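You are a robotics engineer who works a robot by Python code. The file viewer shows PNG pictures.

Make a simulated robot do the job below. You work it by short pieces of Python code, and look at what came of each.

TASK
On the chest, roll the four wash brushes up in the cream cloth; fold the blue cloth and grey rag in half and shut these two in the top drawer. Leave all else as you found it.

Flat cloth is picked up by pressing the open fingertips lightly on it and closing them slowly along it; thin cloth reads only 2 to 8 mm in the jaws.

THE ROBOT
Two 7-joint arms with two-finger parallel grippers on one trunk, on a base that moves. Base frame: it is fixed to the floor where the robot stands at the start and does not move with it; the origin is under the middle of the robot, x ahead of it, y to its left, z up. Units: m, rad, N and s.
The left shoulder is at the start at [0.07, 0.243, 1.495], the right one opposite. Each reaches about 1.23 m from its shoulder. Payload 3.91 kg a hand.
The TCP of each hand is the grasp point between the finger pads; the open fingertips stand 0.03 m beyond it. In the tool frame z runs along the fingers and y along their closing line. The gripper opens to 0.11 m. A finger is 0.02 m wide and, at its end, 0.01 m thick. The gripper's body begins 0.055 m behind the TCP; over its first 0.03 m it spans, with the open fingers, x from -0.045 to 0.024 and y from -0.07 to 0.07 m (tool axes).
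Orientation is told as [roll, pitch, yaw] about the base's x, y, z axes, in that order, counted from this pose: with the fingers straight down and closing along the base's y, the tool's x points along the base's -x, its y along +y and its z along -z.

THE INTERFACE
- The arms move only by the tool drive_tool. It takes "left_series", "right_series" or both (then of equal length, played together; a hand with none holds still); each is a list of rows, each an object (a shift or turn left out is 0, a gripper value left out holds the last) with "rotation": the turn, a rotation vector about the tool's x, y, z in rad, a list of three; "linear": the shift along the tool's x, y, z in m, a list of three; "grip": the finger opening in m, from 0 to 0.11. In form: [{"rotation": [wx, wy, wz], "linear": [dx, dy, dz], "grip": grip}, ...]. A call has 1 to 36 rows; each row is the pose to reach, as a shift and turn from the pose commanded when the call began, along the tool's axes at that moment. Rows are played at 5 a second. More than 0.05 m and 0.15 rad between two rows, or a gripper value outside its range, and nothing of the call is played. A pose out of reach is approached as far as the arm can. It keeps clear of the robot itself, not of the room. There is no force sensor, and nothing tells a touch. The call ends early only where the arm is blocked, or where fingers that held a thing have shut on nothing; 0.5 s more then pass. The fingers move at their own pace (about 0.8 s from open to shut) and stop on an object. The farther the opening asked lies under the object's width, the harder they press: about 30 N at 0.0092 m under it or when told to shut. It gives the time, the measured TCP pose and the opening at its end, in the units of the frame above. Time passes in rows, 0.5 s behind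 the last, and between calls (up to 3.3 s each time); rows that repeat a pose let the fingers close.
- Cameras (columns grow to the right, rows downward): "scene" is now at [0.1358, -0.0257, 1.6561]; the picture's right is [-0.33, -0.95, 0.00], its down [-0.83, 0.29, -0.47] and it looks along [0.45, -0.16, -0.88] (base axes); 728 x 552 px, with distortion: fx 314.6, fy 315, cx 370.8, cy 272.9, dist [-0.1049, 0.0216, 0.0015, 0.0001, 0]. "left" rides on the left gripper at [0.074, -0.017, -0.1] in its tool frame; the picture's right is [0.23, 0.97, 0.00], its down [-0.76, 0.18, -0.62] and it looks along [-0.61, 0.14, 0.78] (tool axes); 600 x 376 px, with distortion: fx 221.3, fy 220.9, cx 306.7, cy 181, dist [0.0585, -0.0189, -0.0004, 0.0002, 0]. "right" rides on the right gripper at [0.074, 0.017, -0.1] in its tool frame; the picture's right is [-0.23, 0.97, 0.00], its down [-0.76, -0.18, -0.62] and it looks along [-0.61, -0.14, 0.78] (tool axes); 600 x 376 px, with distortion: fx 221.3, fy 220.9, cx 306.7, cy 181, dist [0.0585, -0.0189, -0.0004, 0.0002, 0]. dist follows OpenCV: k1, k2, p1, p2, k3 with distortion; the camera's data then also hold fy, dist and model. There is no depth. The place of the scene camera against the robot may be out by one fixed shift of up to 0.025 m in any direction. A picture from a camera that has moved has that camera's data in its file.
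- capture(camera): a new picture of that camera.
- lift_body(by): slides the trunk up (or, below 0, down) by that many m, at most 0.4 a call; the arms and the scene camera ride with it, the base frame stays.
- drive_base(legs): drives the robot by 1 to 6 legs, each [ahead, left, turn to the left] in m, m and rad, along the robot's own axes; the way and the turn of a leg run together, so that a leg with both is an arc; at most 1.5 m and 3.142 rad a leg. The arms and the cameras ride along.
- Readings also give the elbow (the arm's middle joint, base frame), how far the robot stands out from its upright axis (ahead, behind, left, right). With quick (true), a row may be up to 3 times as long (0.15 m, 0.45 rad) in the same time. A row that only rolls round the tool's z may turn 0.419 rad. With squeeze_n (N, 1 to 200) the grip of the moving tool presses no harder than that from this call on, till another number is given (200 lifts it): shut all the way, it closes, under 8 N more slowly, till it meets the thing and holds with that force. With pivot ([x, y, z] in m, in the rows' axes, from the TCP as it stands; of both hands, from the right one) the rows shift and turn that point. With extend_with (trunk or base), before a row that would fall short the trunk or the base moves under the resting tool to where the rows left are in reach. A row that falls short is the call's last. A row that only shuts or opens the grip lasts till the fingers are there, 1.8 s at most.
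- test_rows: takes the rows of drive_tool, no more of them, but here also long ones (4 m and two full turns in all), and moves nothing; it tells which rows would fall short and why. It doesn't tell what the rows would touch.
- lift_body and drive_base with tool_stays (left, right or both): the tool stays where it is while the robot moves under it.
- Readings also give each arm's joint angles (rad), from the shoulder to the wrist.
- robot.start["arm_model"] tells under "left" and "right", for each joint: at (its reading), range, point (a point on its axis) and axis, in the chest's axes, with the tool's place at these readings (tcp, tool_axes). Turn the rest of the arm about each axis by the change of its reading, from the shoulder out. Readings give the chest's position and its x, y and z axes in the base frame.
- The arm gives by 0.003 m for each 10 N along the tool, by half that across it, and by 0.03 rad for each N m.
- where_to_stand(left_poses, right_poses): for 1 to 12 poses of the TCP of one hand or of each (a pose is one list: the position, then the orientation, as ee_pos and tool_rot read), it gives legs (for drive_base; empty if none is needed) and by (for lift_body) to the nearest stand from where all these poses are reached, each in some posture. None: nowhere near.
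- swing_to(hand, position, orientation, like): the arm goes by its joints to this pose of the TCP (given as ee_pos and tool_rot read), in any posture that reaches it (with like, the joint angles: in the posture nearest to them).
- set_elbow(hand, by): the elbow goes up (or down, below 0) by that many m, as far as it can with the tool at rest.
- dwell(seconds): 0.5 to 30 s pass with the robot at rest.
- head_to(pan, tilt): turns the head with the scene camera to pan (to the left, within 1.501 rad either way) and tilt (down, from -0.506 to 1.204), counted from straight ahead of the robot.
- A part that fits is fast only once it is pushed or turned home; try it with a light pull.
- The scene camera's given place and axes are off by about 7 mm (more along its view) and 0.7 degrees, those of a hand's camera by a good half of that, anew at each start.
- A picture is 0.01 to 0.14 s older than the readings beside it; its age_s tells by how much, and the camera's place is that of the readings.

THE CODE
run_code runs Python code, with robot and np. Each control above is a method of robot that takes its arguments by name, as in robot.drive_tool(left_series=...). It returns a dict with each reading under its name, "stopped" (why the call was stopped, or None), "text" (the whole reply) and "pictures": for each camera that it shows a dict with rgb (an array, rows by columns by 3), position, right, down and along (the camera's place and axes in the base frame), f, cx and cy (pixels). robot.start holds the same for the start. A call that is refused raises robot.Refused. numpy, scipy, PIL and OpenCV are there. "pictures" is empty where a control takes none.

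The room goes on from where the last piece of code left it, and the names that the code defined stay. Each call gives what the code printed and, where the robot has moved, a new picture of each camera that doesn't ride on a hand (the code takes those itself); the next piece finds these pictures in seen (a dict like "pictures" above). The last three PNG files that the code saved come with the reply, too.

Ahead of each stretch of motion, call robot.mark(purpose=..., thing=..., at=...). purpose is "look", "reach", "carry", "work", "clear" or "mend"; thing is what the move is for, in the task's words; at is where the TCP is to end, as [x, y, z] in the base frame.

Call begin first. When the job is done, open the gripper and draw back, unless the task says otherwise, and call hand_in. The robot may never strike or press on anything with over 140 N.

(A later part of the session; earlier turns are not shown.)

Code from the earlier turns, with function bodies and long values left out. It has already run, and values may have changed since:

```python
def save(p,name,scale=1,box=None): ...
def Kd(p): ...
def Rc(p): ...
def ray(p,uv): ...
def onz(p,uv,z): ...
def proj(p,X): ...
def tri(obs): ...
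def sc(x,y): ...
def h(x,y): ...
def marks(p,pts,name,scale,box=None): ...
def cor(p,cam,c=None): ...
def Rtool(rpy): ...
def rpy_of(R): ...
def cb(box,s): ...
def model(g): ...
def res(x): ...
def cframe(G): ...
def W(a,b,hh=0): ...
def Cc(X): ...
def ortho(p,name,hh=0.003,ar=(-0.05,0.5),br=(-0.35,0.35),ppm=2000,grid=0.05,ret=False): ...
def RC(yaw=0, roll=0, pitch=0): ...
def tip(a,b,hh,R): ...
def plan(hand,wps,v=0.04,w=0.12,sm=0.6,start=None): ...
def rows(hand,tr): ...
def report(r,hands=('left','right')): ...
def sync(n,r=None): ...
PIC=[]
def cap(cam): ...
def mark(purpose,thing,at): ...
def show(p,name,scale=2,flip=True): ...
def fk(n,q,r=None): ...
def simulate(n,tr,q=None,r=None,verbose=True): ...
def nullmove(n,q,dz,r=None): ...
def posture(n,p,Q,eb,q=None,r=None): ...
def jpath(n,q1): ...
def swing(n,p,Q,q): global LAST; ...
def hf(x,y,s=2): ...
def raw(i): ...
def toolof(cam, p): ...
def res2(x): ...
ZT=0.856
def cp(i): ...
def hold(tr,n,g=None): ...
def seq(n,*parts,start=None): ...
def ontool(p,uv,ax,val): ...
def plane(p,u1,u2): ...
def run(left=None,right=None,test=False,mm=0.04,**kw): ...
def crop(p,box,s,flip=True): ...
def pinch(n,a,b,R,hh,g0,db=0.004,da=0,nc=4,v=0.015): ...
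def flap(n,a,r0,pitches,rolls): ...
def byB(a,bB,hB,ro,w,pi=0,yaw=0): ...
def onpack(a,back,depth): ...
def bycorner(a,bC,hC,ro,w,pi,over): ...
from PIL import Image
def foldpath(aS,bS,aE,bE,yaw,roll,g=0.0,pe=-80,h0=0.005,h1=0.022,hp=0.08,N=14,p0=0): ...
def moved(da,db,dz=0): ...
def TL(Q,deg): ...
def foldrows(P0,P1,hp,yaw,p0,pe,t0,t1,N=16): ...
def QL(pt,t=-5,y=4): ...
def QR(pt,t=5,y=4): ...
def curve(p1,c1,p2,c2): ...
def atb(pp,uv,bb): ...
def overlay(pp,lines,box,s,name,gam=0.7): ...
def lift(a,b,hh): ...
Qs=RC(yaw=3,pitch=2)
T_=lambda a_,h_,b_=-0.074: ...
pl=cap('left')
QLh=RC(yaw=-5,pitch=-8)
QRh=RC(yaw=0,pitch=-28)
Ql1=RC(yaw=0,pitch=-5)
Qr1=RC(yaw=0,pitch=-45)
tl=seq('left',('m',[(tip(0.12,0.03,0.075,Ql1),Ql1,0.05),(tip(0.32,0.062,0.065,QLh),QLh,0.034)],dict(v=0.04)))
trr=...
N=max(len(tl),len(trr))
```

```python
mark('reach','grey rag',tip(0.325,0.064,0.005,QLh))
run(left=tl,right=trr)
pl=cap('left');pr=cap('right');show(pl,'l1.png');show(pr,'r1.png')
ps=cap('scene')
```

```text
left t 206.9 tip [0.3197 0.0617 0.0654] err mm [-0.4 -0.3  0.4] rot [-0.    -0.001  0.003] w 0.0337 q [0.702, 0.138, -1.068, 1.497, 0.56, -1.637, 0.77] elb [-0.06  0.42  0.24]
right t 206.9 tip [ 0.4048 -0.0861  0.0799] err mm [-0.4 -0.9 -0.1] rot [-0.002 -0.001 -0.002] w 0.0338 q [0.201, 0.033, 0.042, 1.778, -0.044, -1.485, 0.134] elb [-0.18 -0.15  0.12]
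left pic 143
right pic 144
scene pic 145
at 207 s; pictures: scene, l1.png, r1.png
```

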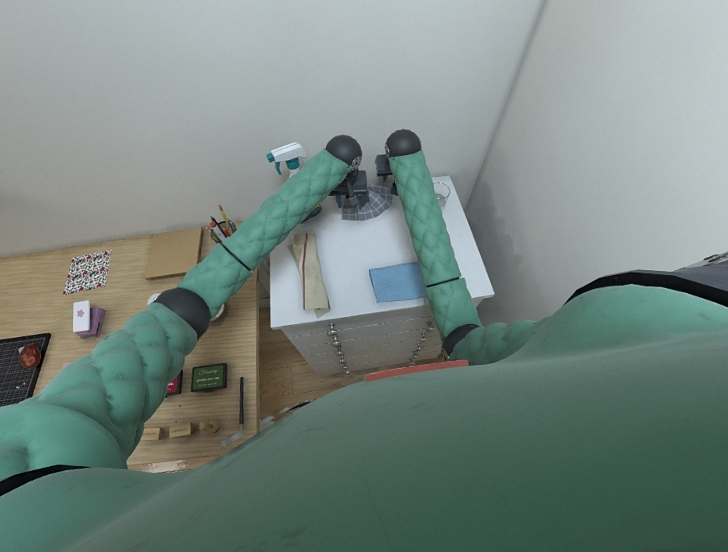

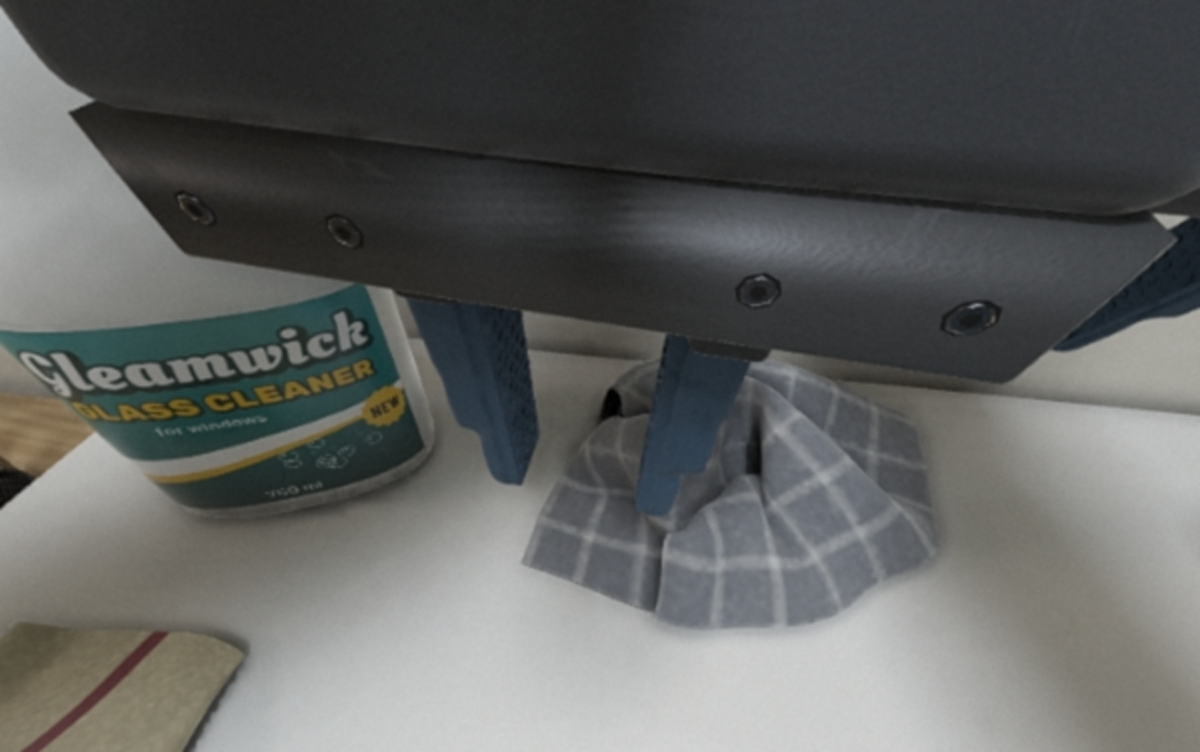

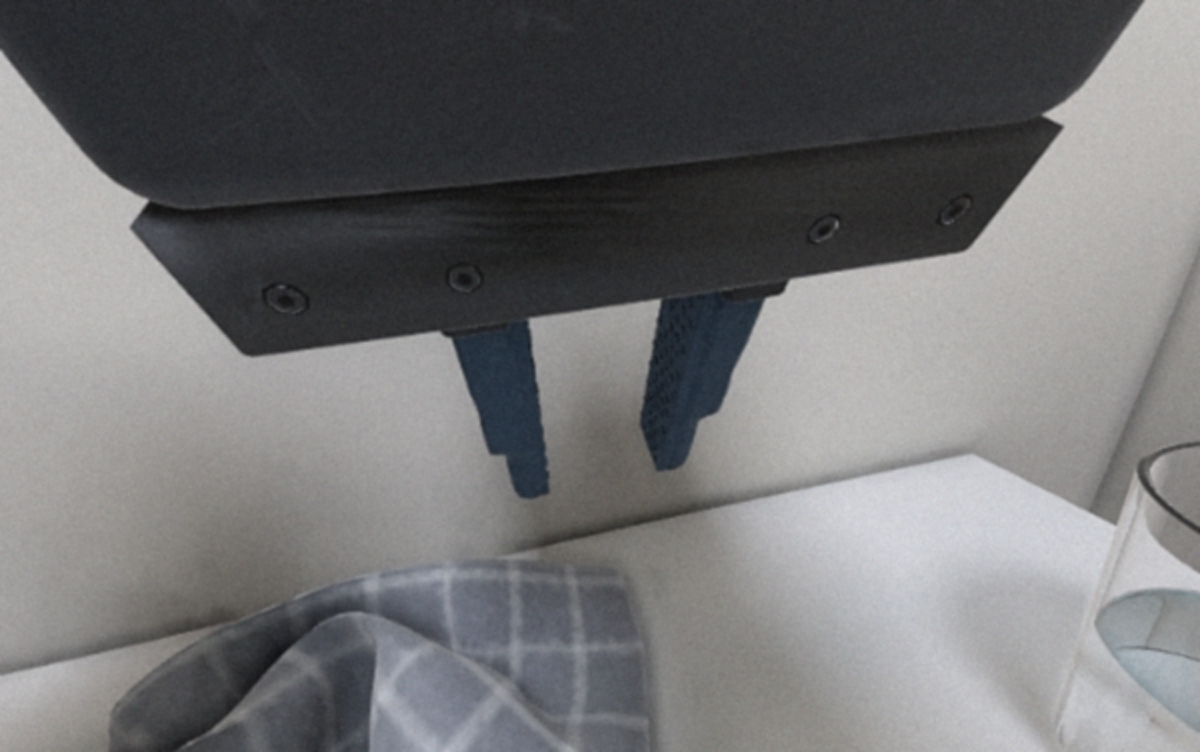

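```python
def enh(im,lo=None,hi=None):
    im=im.astype(float);lo=np.percentile(im,1) if lo is None else lo;hi=np.percentile(im,99) if hi is None else hi
    return (255*np.clip((im-lo)/(hi-lo),0,1)).astype(np.uint8)
def avg(cam,n=4):
    pp=cap(cam);ims=[np.asarray(pp['rgb'],float)]+[np.asarray(robot.capture(camera=cam)['pictures'][cam]['rgb'],float) for _ in range(n-1)]
    pp=dict(pp);pp['rgb']=np.mean(ims,0).round().astype(np.uint8);return pp
pl=avg('left');pr=avg('right')
Image.fromarray(enh(crop(pl,(250,165,490,330),6))).save('l1.png')
Image.fromarray(enh(crop(pr,(40,255,350,376),5))).save('r1.png')
```

```text
left pic 146
right pic 147
at 207 s; pictures: l1.png, r1.png
```

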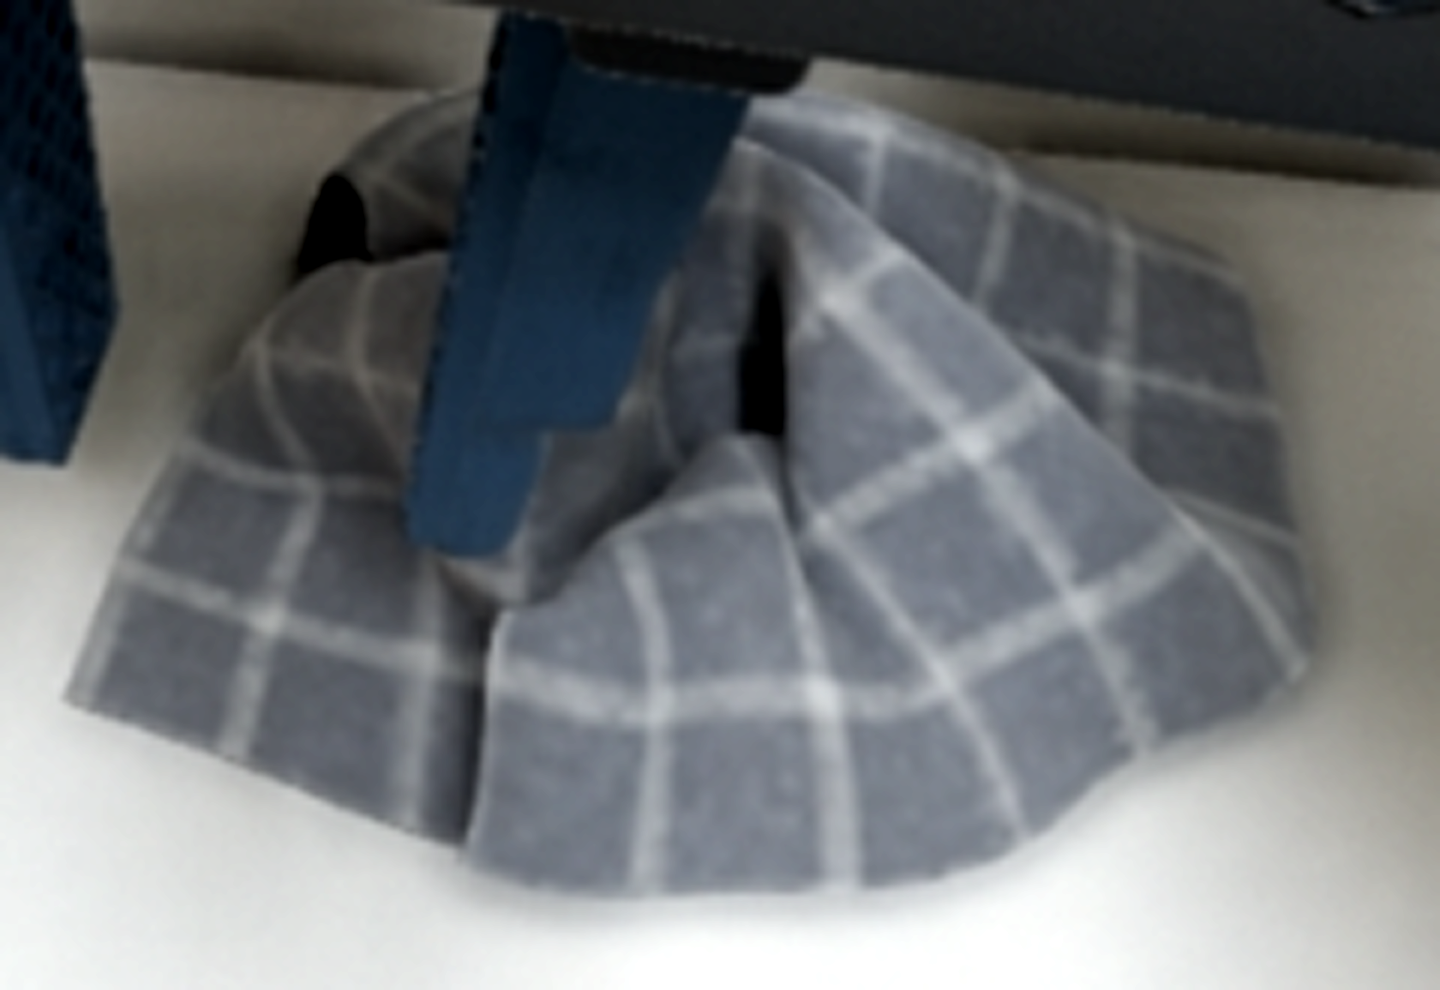

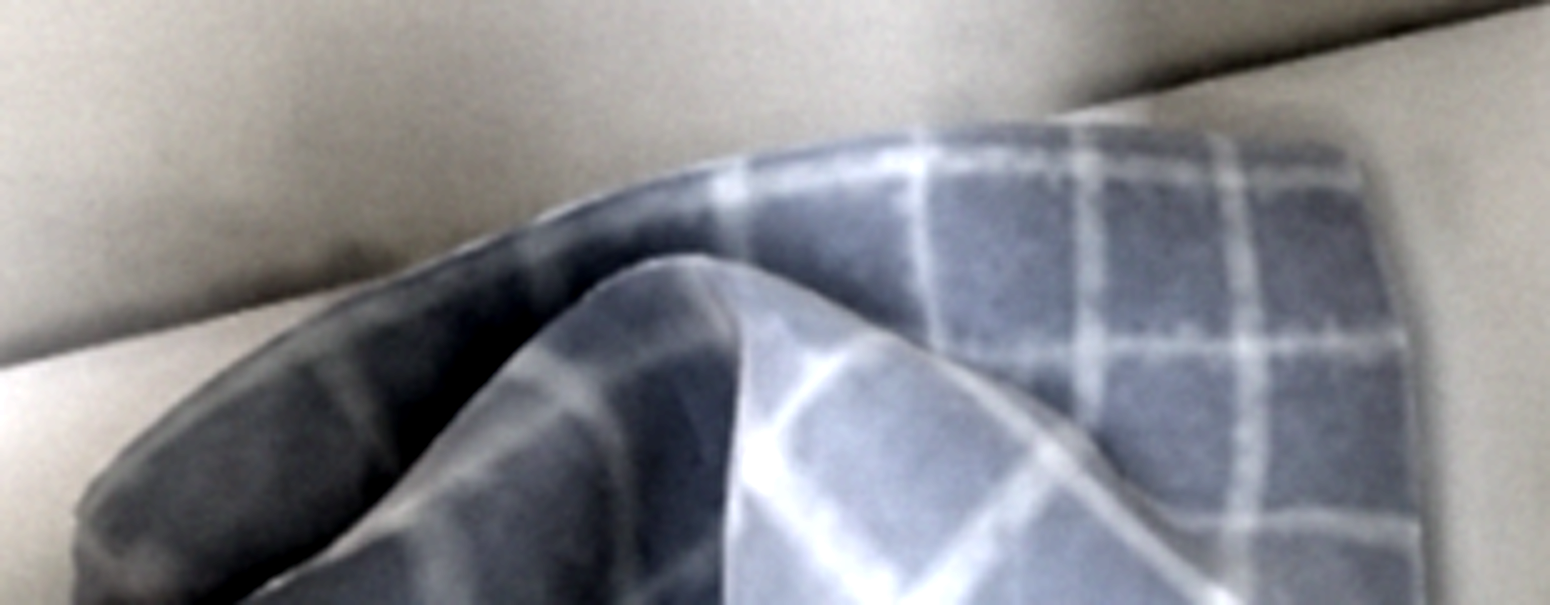

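```python
ims=[]
for i in [138,110,119,137,120]:
    pp=cp(i);cam=PIC[i][0]
    uv=proj(pp,W(0.39,-0.03,0.015))[0];Hh,Ww=pp['rgb'].shape[:2]
    print(i,cam,Cc(pp['position']).round(2),uv.round())
a1=enh(crop(cp(138),(120,255,230,315),12));a2=enh(crop(cp(110),(130,150,240,210),12));a3=enh(crop(cp(119),(175,225,285,285),12))
Image.fromarray(np.vstack([a1,a3])).save('z.png');Image.fromarray(a2).save('z2.png')
# list all pictures that see the right tip from a side angle
for i,(cam,pp) in enumerate(PIC):
    if cam=='scene':continue
    pp=cp(i);X=W(0.425,-0.09,0.008);c=(X-pp['position'])@Rc(pp)
    if c[2]<0.02:continue
    uv=proj(pp,X)[0]
    if 0<uv[0]<600 and 0<uv[1]<200 and np.hypot(c[0],c[1])/c[2]<1.6: print(i,cam,Cc(pp['position']).round(2),uv.round(),end=' | ')
```

```text
138 right [-0.07 -0.21  0.09] [426.  93.]
110 right [ 0.12 -0.14  0.17] [427. 205.]
119 right [-0.06 -0.14  0.08] [360. 125.]
137 left [ 0.02 -0.09  0.17] [274. 314.]
120 scene [-0.31  0.09  0.8 ] [373. 195.]
7 right [ 0.24 -0.2   0.18] [146. 187.] | 19 right [ 0.36 -0.23  0.18] [291. 186.] | 46 left [0.15 0.18 0.14] [149. 178.] | 49 left [0.15 0.16 0.17] [127. 182.] | 52 left [0.15 0.16 0.17] [127. 182.] | 61 left [0.1  0.25 0.1 ] [243. 189.] | 64 left [0.1  0.25 0.1 ] [242. 189.] | 66 left [0.1  0.25 0.1 ] [242. 189.] | 68 left [0.15 0.34 0.17] [191. 138.] | 70 left [0.15 0.34 0.17] [191. 138.] | 71 right [0.   0.23 0.06] [258. 156.] | 73 left [0.16 0.34 0.17] [191. 138.] | 80 left [0.1  0.25 0.1 ] [243. 192.] | 83 left [0.1  0.25 0.1 ] [243. 192.] | 85 left [0.15 0.34 0.17] [190. 137.] | 88 left [0.15 0.34 0.17] [190. 137.] | 89 right [0.01 0.23 0.07] [246. 165.] | 91 left [0.15 0.34 0.17] [190. 137.] | 96 left [0.09 0.27 0.1 ] [230. 188.] | 99 left [0.09 0.27 0.1 ] [230. 188.] | 101 left [0.16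 0.35 0.17] [187. 133.] | 102 right [-0.    0.25  0.08] [222. 184.] | 104 left [0.16 0.35 0.17] [187. 133.] | 107 right [-0.07  0.18  0.02] [185. 136.] | 118 left [-0.06 -0.02  0.08] [266. 121.] | 119 right [-0.06 -0.14  0.08] [328. 131.] | 121 left [-0.08 -0.03 -0.02] [290.  25.] | 122 right [-0.07 -0.14 -0.03] [316.  40.] | 125 left [-0.02 -0.02  0.07] [276.  55.] | 126 right [-0.02 -0.14  0.07] [323.  70.] | 129 left [ 0.03 -0.02  0.07] [260.  98.] | 130 right [ 0.03 -0.14  0.06] [331. 112.] | 135 left [-0.11 -0.02 -0.02] [284.  36.] | 136 right [-0.11 -0.15 -0.03] [320.  50.] | 138 right [-0.07 -0.21  0.09] [387. 101.] | 143 left [0.24 0.05 0.18] [152. 170.] | 144 right [ 0.28 -0.06  0.16] [294.  90.] | 146 left [0.24 0.05 0.18] [152. 170.] | 147 right [ 0.28 -0.06  0.16] [294.  90.] |
at 207 s; pictures: z.png, z2.png
```

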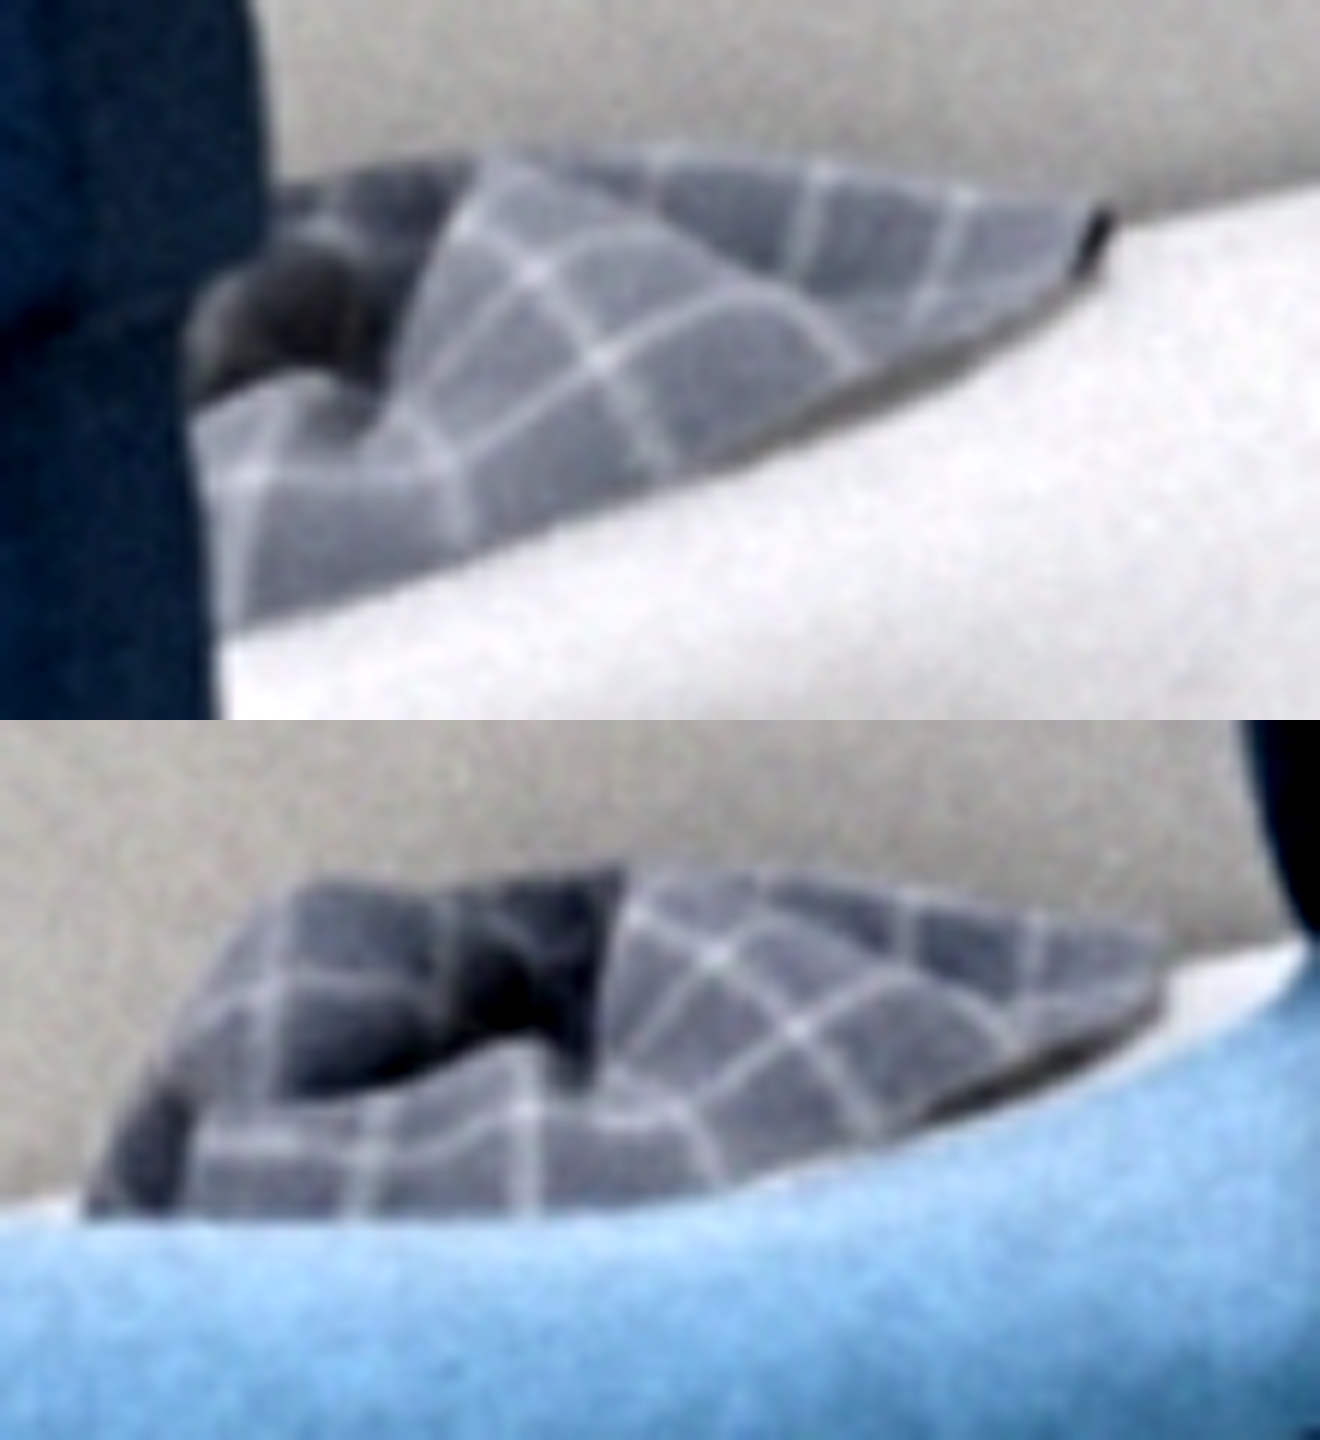

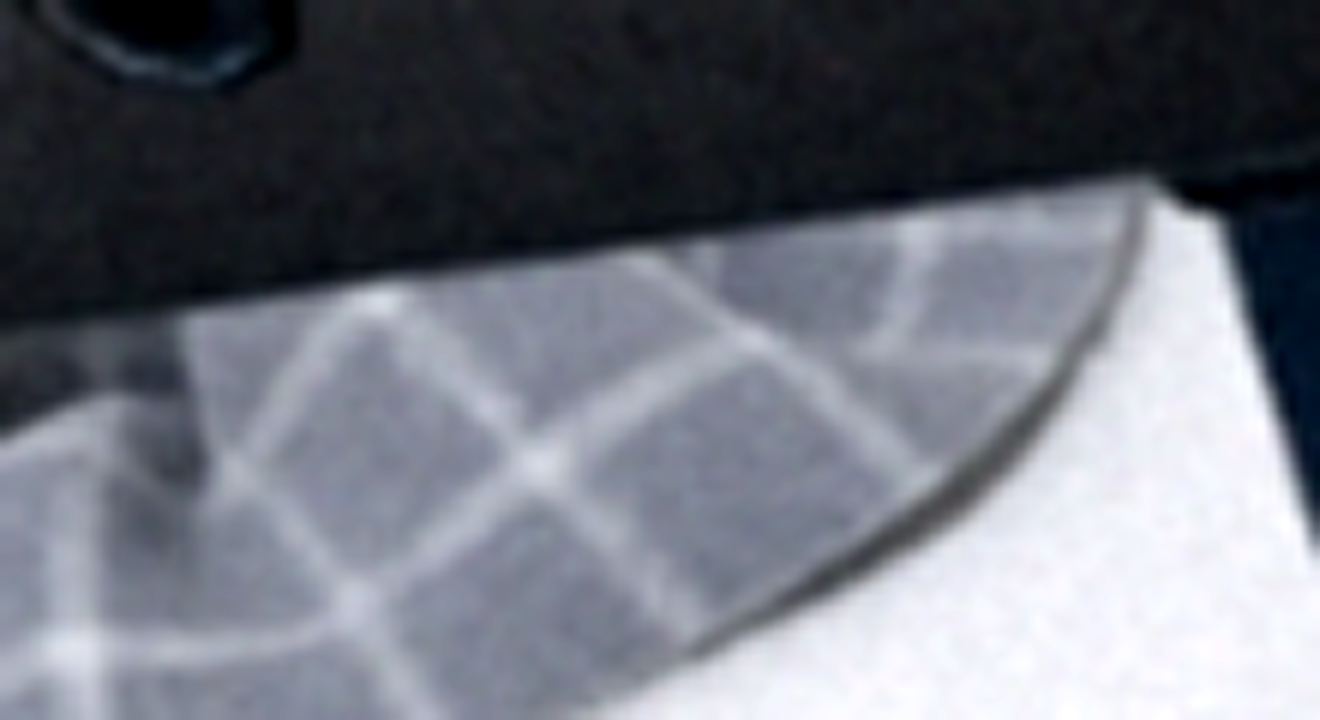

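```python
out=[]
for i in(19,7):
    pp=cp(i);uv=proj(pp,W(0.41,-0.07,0.01))[0];x_=599-uv[0];y_=375-uv[1];print(x_,y_)
    box=(int(max(0,x_-70)),int(max(0,y_-45)),int(max(0,x_-70))+140,int(max(0,y_-45))+90)
    out.append(enh(crop(pp,box,9)))
Image.fromarray(np.vstack(out)).save('z.png')
def cl_(u,v): return hf((250+(u+.5)/6)*2-.5,(165+(v+.5)/6)*2-.5)
def cr_(u,v): return hf((40+(u+.5)/5)*2-.5,(255+(v+.5)/5)*2-.5)
for nm,u1,u2 in[('11,1',(1122,228),(1228,168)),('11,2',(1008,182),(1087,160)),('11,3',(878,130),(918,160)),('10,1',(1122,372),(1245,345)),('10,0',(1278,413),(1403,343)),('11,0',(1247,278),(1360,180)),('9,0',(1298,545),(1418,528))]:
    X,e=tri([(pl,cl_(*u1)),(pr,cr_(*u2))]);print(nm,Cc(X).round(4),e)
for nm,u1 in[('L',(63,698)),('1,0',(232,760)),('2,0',(408,832)),('0,1',(118,570)),('0,2',(183,445)),('1,1',(268,617)),('1,2',(310,485)),('4,0',(648,893)),('5,0',(843,888)),('6,0',(1022,838)),('7,0',(1145,750)),('8,0',(1305,670))]:
    print(nm,Cc(onz(pl,cl_(*u1),ZT+0.005)).round(4))
```

```text
290.339270906202 175.39148763153833
428.3110594296502 174.38719045266888
11,1 [ 0.4152 -0.0721  0.0193] [array([0. , 0.1]), array([-0.1, -0.2])]
11,2 [ 0.4147 -0.0509  0.0277] [array([0. , 0.5]), array([-0.2, -0.7])]
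11,3 [ 0.4137 -0.0275  0.0365] [array([-0. ,  0.4]), array([-0.1, -0.6])]
10,1 [ 0.3926 -0.0696  0.009 ] [array([0.1, 0.4]), array([-0.2, -0.6])]
10,0 [ 0.3886 -0.0918  0.0074] [array([-0.1, -0.2]), array([0.1, 0.3])]
11,0 [ 0.4119 -0.0926  0.0139] [array([-0. , -0.1]), array([0. , 0.1])]
9,0 [ 0.3658 -0.0863  0.0058] [array([0.1, 0.4]), array([-0.3, -0.6])]
L [0.3145 0.0854 0.005 ]
1,0 [0.3098 0.0619 0.005 ]
2,0 [0.3046 0.0389 0.005 ]
0,1 [0.3339 0.0823 0.005 ]
0,2 [0.3564 0.077  0.005 ]
1,1 [0.33  0.06  0.005]
1,2 [0.3523 0.0566 0.005 ]
4,0 [0.3022 0.01   0.005 ]
5,0 [ 0.3067 -0.0132  0.005 ]
6,0 [ 0.3163 -0.036   0.005 ]
7,0 [ 0.3304 -0.0547  0.005 ]
8,0 [ 0.3456 -0.0797  0.005 ]
at 207 s; pictures: z.png
```

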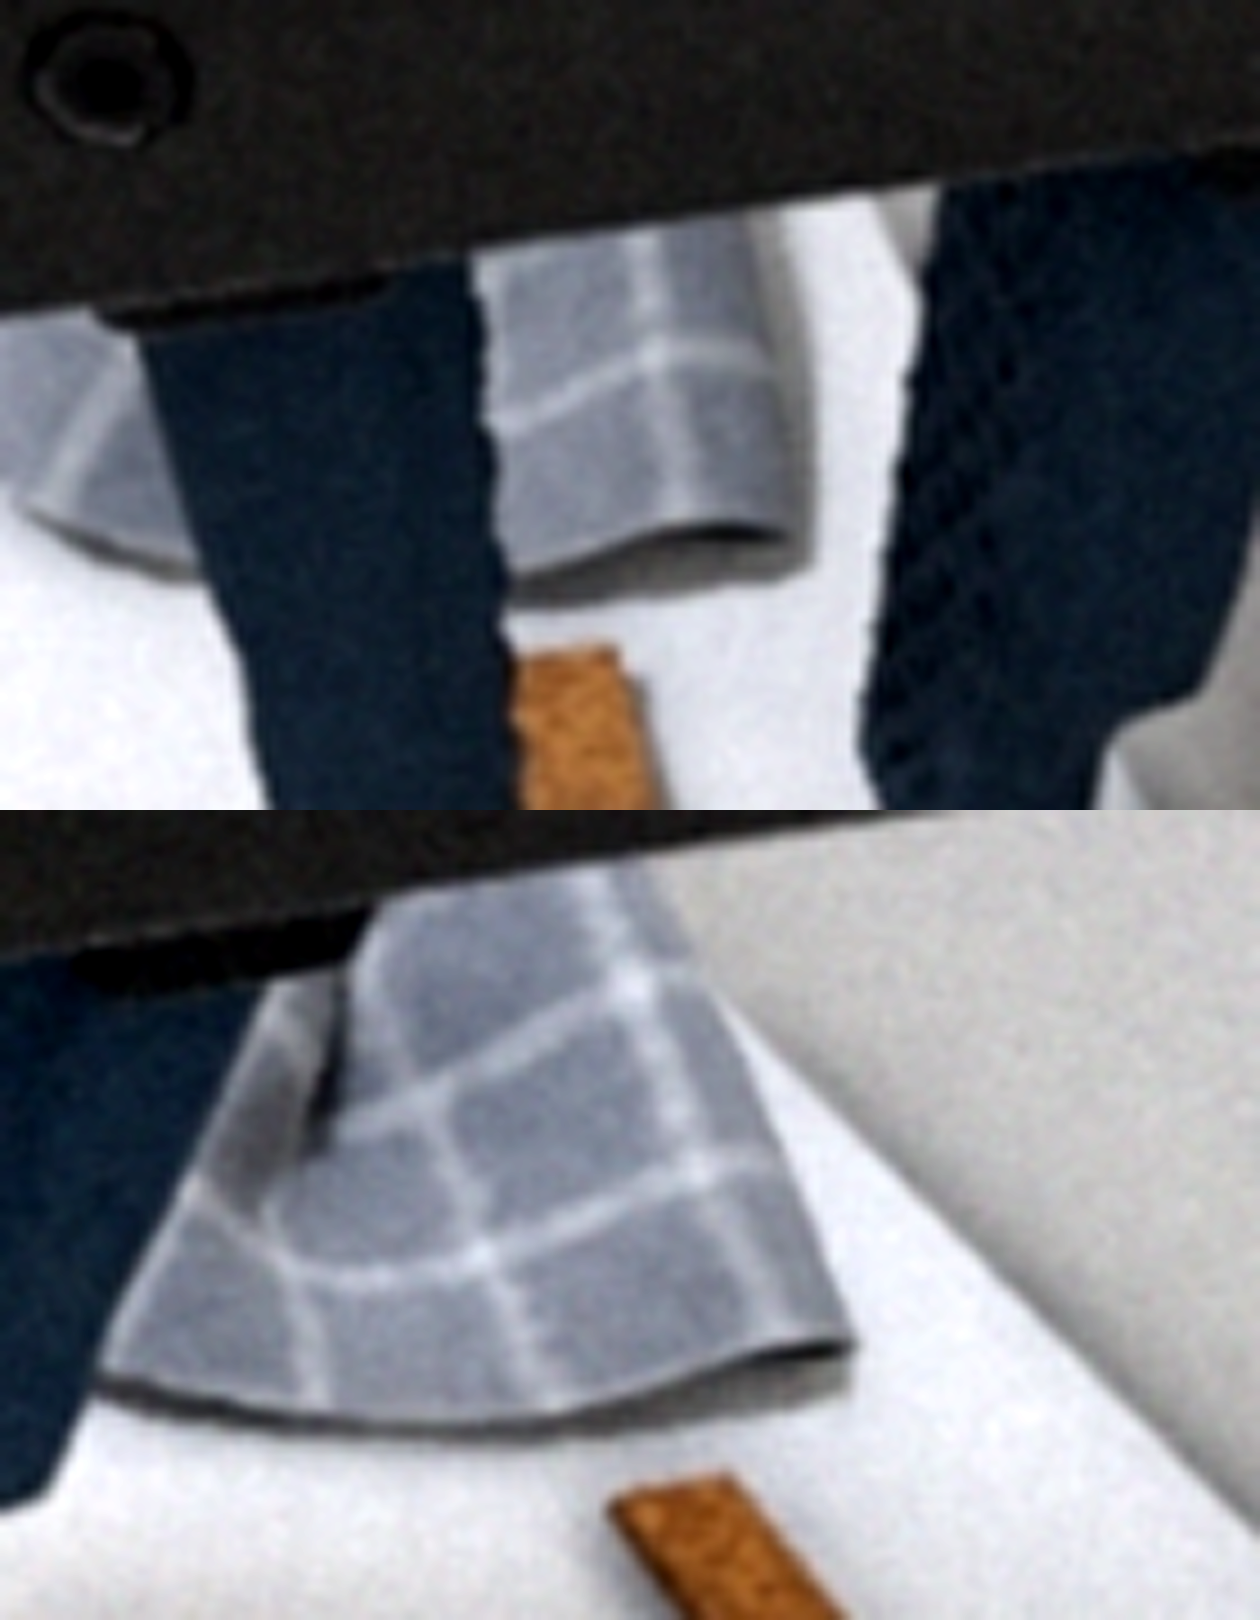

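```python
QLp=RC(yaw=-12,pitch=-4);QRp=RC(yaw=2,pitch=-12)
tl=seq('left',('m',[(tip(0.3214,0.0604,0.02,QLp),QLp,0.036,3),(tip(0.3214,0.0604,0.0035,QLp),QLp,0.036,2.5)]))
trr=seq('right',('m',[(tip(0.417,-0.0735,0.03,QRp),QRp,0.036,3),(tip(0.417,-0.0735,0.0048,QRp),QRp,0.036,2.5)]))
run(left=tl,right=trr,test=True)
run(left=tl,right=trr)
pl=cap('left');pr=cap('right');show(pl,'l1.png');show(pr,'r1.png')
```

```text
left sim end q [ 0.7   0.11 -1.11  1.34  0.61 -1.56  0.6 ] elbow [-0.054  0.408  0.236] min b 0.408 min h 0.236 max err 0.0001 margin [1.86 0.51 1.46 1.07 2.25 0.4  2.29]
right sim end q [ 0.31  0.03  0.04  1.51 -0.01 -1.61  0.1 ] elbow [-0.117 -0.142  0.134] min b -0.149 min h 0.122 max err 0.0001 margin [1.39 0.43 2.53 0.82 2.83 0.37 2.88]
7 rows: every row is in reach
left t 209.0 tip [0.3214 0.0598 0.0064] err mm [-0.2 -0.4  2.9] rot [-0.006 -0.002 -0.002] w 0.0335 q [0.696, 0.113, -1.098, 1.363, 0.602, -1.567, 0.609] elb [-0.06  0.41  0.24]
right t 209.0 tip [ 0.4177 -0.0741  0.0079] err mm [ 0.5 -0.9  3.1] rot [ 0.005 -0.002  0.004] w 0.0365 q [0.305, 0.035, 0.038, 1.529, 0.0, -1.618, 0.098] elb [-0.12 -0.14  0.14]
left pic 148
right pic 149
at 209 s; pictures: scene, l1.png, r1.png
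```

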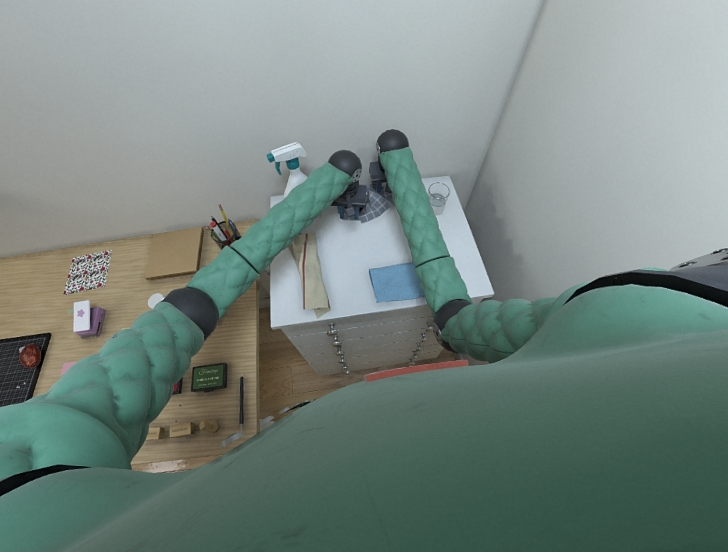

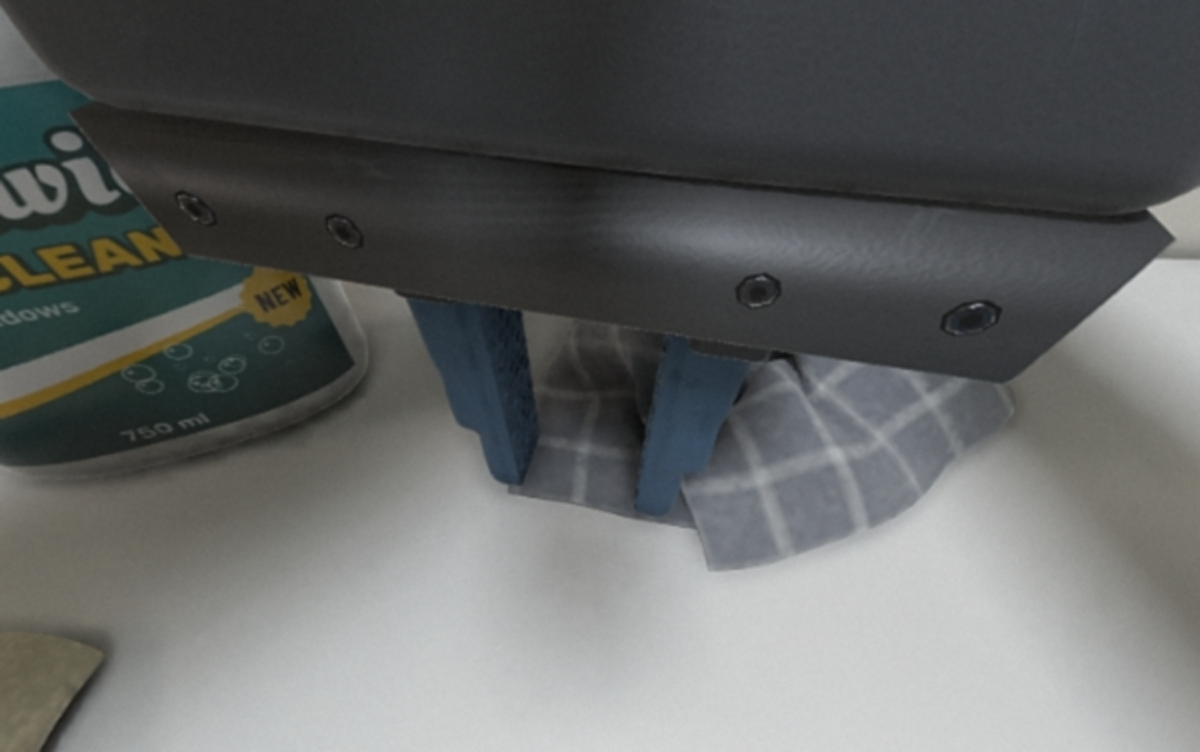

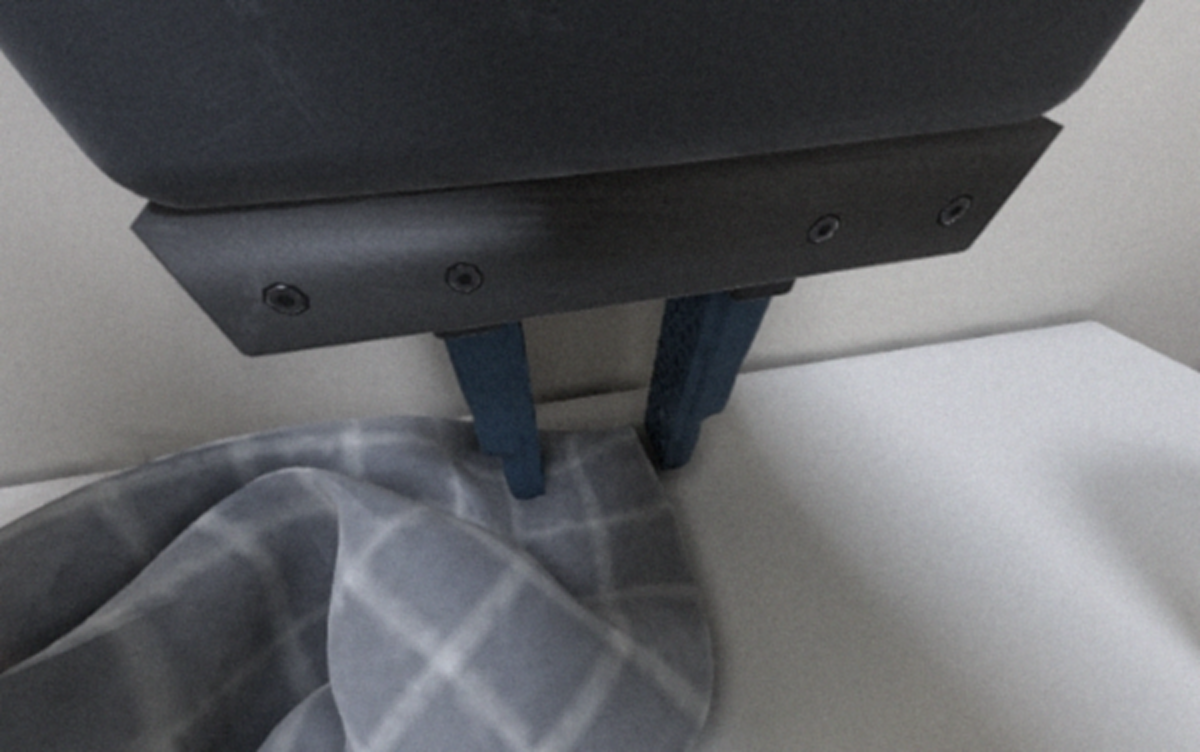

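```python
n_=5
tl=[(tip(0.3214-0.001*(i+1)/n_,0.0604-0.005*(i+1)/n_,0.0035,QLp),QLp,0.0335*(1-(i+1)/n_)) for i in range(n_)]
trr=[(tip(0.417,-0.0735+0.012*(i+1)/n_,0.0046,QRp),QRp,0.036*(1-(i+1)/n_)) for i in range(n_)]
run(left=tl,right=trr)
pl=cap('left');pr=cap('right')
Image.fromarray(np.hstack([enh(crop(pl,(220,170,380,300),5)),enh(crop(pr,(220,170,380,300),5))])).save('z.png')
```

```text
left t 210.3 tip [0.3214 0.0561 0.0063] err mm [1.  0.5 2.8] rot [ 0.003 -0.003  0.001] w 0.002 q [0.698, 0.106, -1.101, 1.358, 0.597, -1.573, 0.614] elb [-0.06  0.41  0.24]
right t 210.3 tip [ 0.4181 -0.0627  0.0081] err mm [ 0.8 -1.5  3.5] rot [ 0.002 -0.002 -0.002] w 0.0088 q [0.309, 0.024, 0.03, 1.525, -0.016, -1.62, 0.112] elb [-0.12 -0.14  0.14]
left pic 150
right pic 151
at 210 s; pictures: scene, z.png
```

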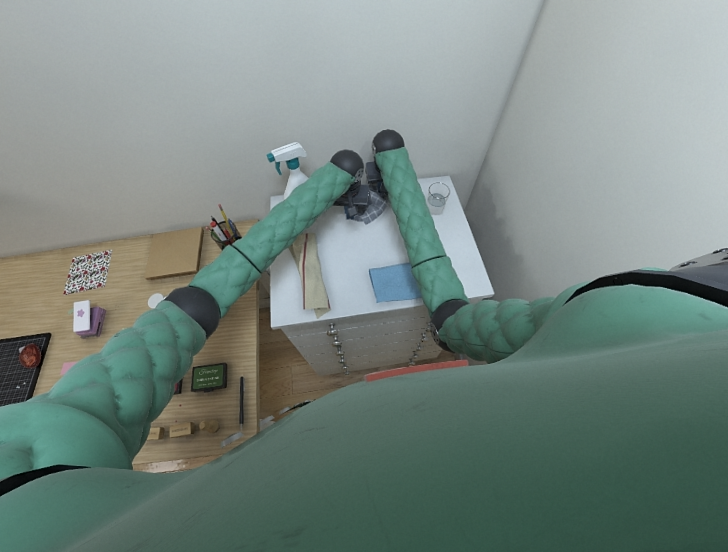

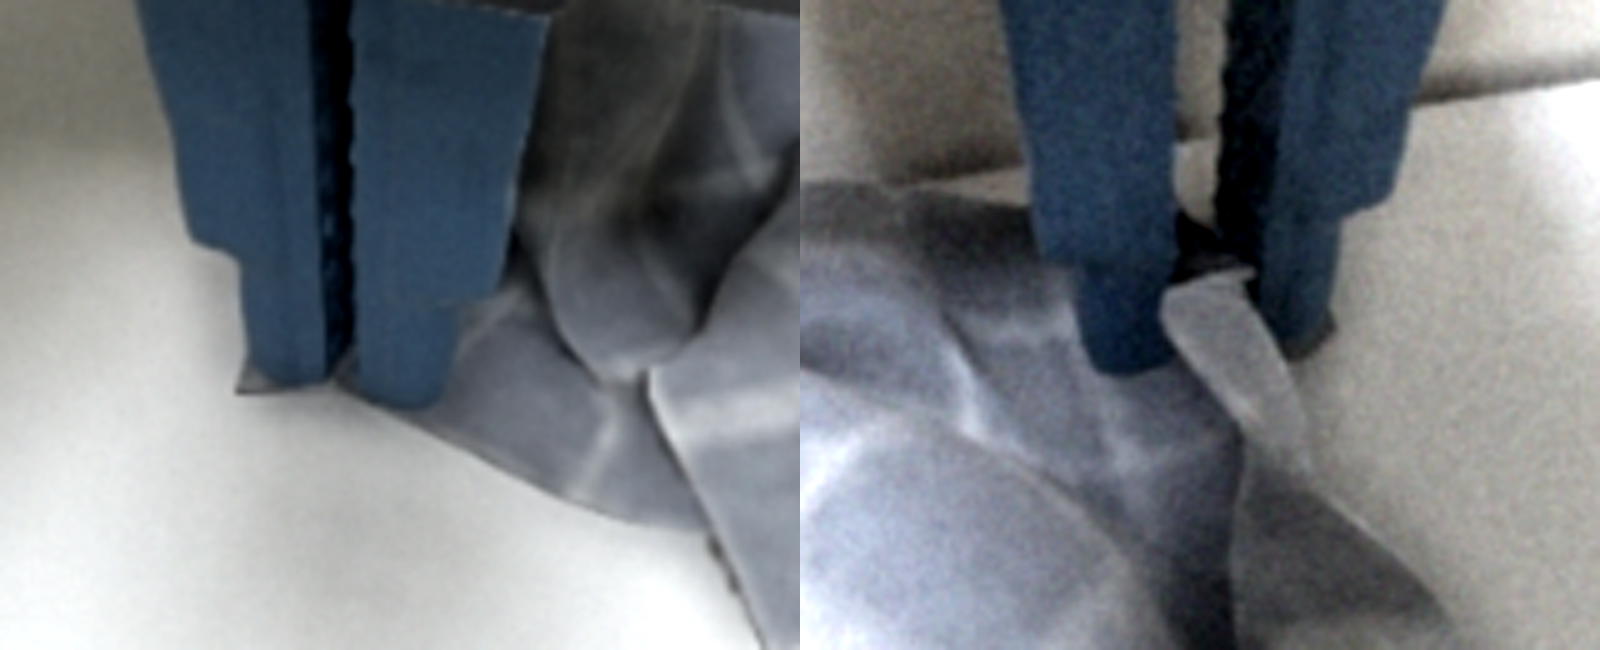

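```python
def WP(a_,b_,h_,y_,p_,g_=0.0,n_=None,t_=0):
    Q=TL(RC(yaw=y_,pitch=p_),t_);return (tip(a_,b_,h_,Q),Q,g_) if n_ is None else (tip(a_,b_,h_,Q),Q,g_,n_)
tl=seq('left',('m',[WP(0.316,0.061,0.04,-10,-6,0,3),WP(0.27,0.08,0.16,-4,-18,0,6),WP(0.235,0.092,0.31,0,-34,0,6)]))
trr=seq('right',('m',[WP(0.40,-0.082,0.045,-8,-15,0,3),WP(0.31,-0.125,0.16,-44,-26,0,6),WP(0.24,-0.133,0.31,-80,-40,0,6)]))
print(len(tl),len(trr))
run(left=tl,right=trr,test=True)
o=simulate('right',trr,verbose=False)
for x_,y_,z_ in zip(tl,trr,o): print(round(np.linalg.norm((x_[0]+.03*x_[1][:,2])-(y_[0]+.03*y_[1][:,2])),3),z_[0].round(2),z_[1].round(2))
```

```text
16 16
left sim end q [ 0.73  0.27 -1.03  2.1   0.33 -1.83  0.99] elbow [-0.065  0.497  0.258] min b 0.408 min h 0.234 max err 0.0001 margin [1.83 0.51 1.47 0.41 2.26 0.17 2.01]
right sim end q [ 0.19 -0.4   0.35  2.4  -0.27 -1.72  0.98] elbow [-0.227  0.06   0.151] min b -0.134 min h 0.116 max err 0.0002 margin [1.31 0.   2.21 0.11 2.6  0.28 2.02]
16 rows: every row is in reach
0.156 [ 0.3   0.01  0.05  1.54 -0.03 -1.62  0.15] [-0.12 -0.13  0.13]
0.161 [ 0.29  0.01  0.06  1.59 -0.04 -1.63  0.19] [-0.13 -0.13  0.13]
0.166 [ 0.27 -0.01  0.09  1.64 -0.05 -1.65  0.23] [-0.14 -0.13  0.13]
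0.171 [ 0.25 -0.03  0.12  1.71 -0.07 -1.66  0.29] [-0.15 -0.12  0.12]
0.177 [ 0.22 -0.06  0.15  1.78 -0.09 -1.67  0.36] [-0.17 -0.11  0.12]
0.184 [ 0.2  -0.09  0.18  1.86 -0.11 -1.68  0.42] [-0.18 -0.09  0.12]
0.192 [ 0.18 -0.12  0.2   1.92 -0.13 -1.69  0.49] [-0.2  -0.08  0.12]
0.2 [ 0.17 -0.15  0.23  1.99 -0.15 -1.69  0.55] [-0.21 -0.07  0.12]
0.207 [ 0.16 -0.18  0.26  2.05 -0.17 -1.7   0.61] [-0.22 -0.05  0.12]
0.211 [ 0.16 -0.22  0.28  2.12 -0.18 -1.7   0.66] [-0.22 -0.03  0.12]
0.213 [ 0.16 -0.26  0.3   2.18 -0.19 -1.71  0.72] [-0.23 -0.01  0.13]
0.216 [ 0.16 -0.3   0.32  2.24 -0.21 -1.71  0.78] [-0.23  0.01  0.13]
0.218 [ 0.17 -0.34  0.34  2.29 -0.23 -1.72  0.84] [-0.23  0.03  0.14]
0.222 [ 0.18 -0.38  0.35  2.35 -0.25 -1.72  0.9 ] [-0.23  0.05  0.15]
0.224 [ 0.19 -0.4   0.35  2.39 -0.26 -1.72  0.96] [-0.23  0.06  0.15]
0.225 [ 0.19 -0.4   0.35  2.4  -0.27 -1.72  0.98] [-0.23  0.06  0.15]
at 210 s; pictures: scene
```

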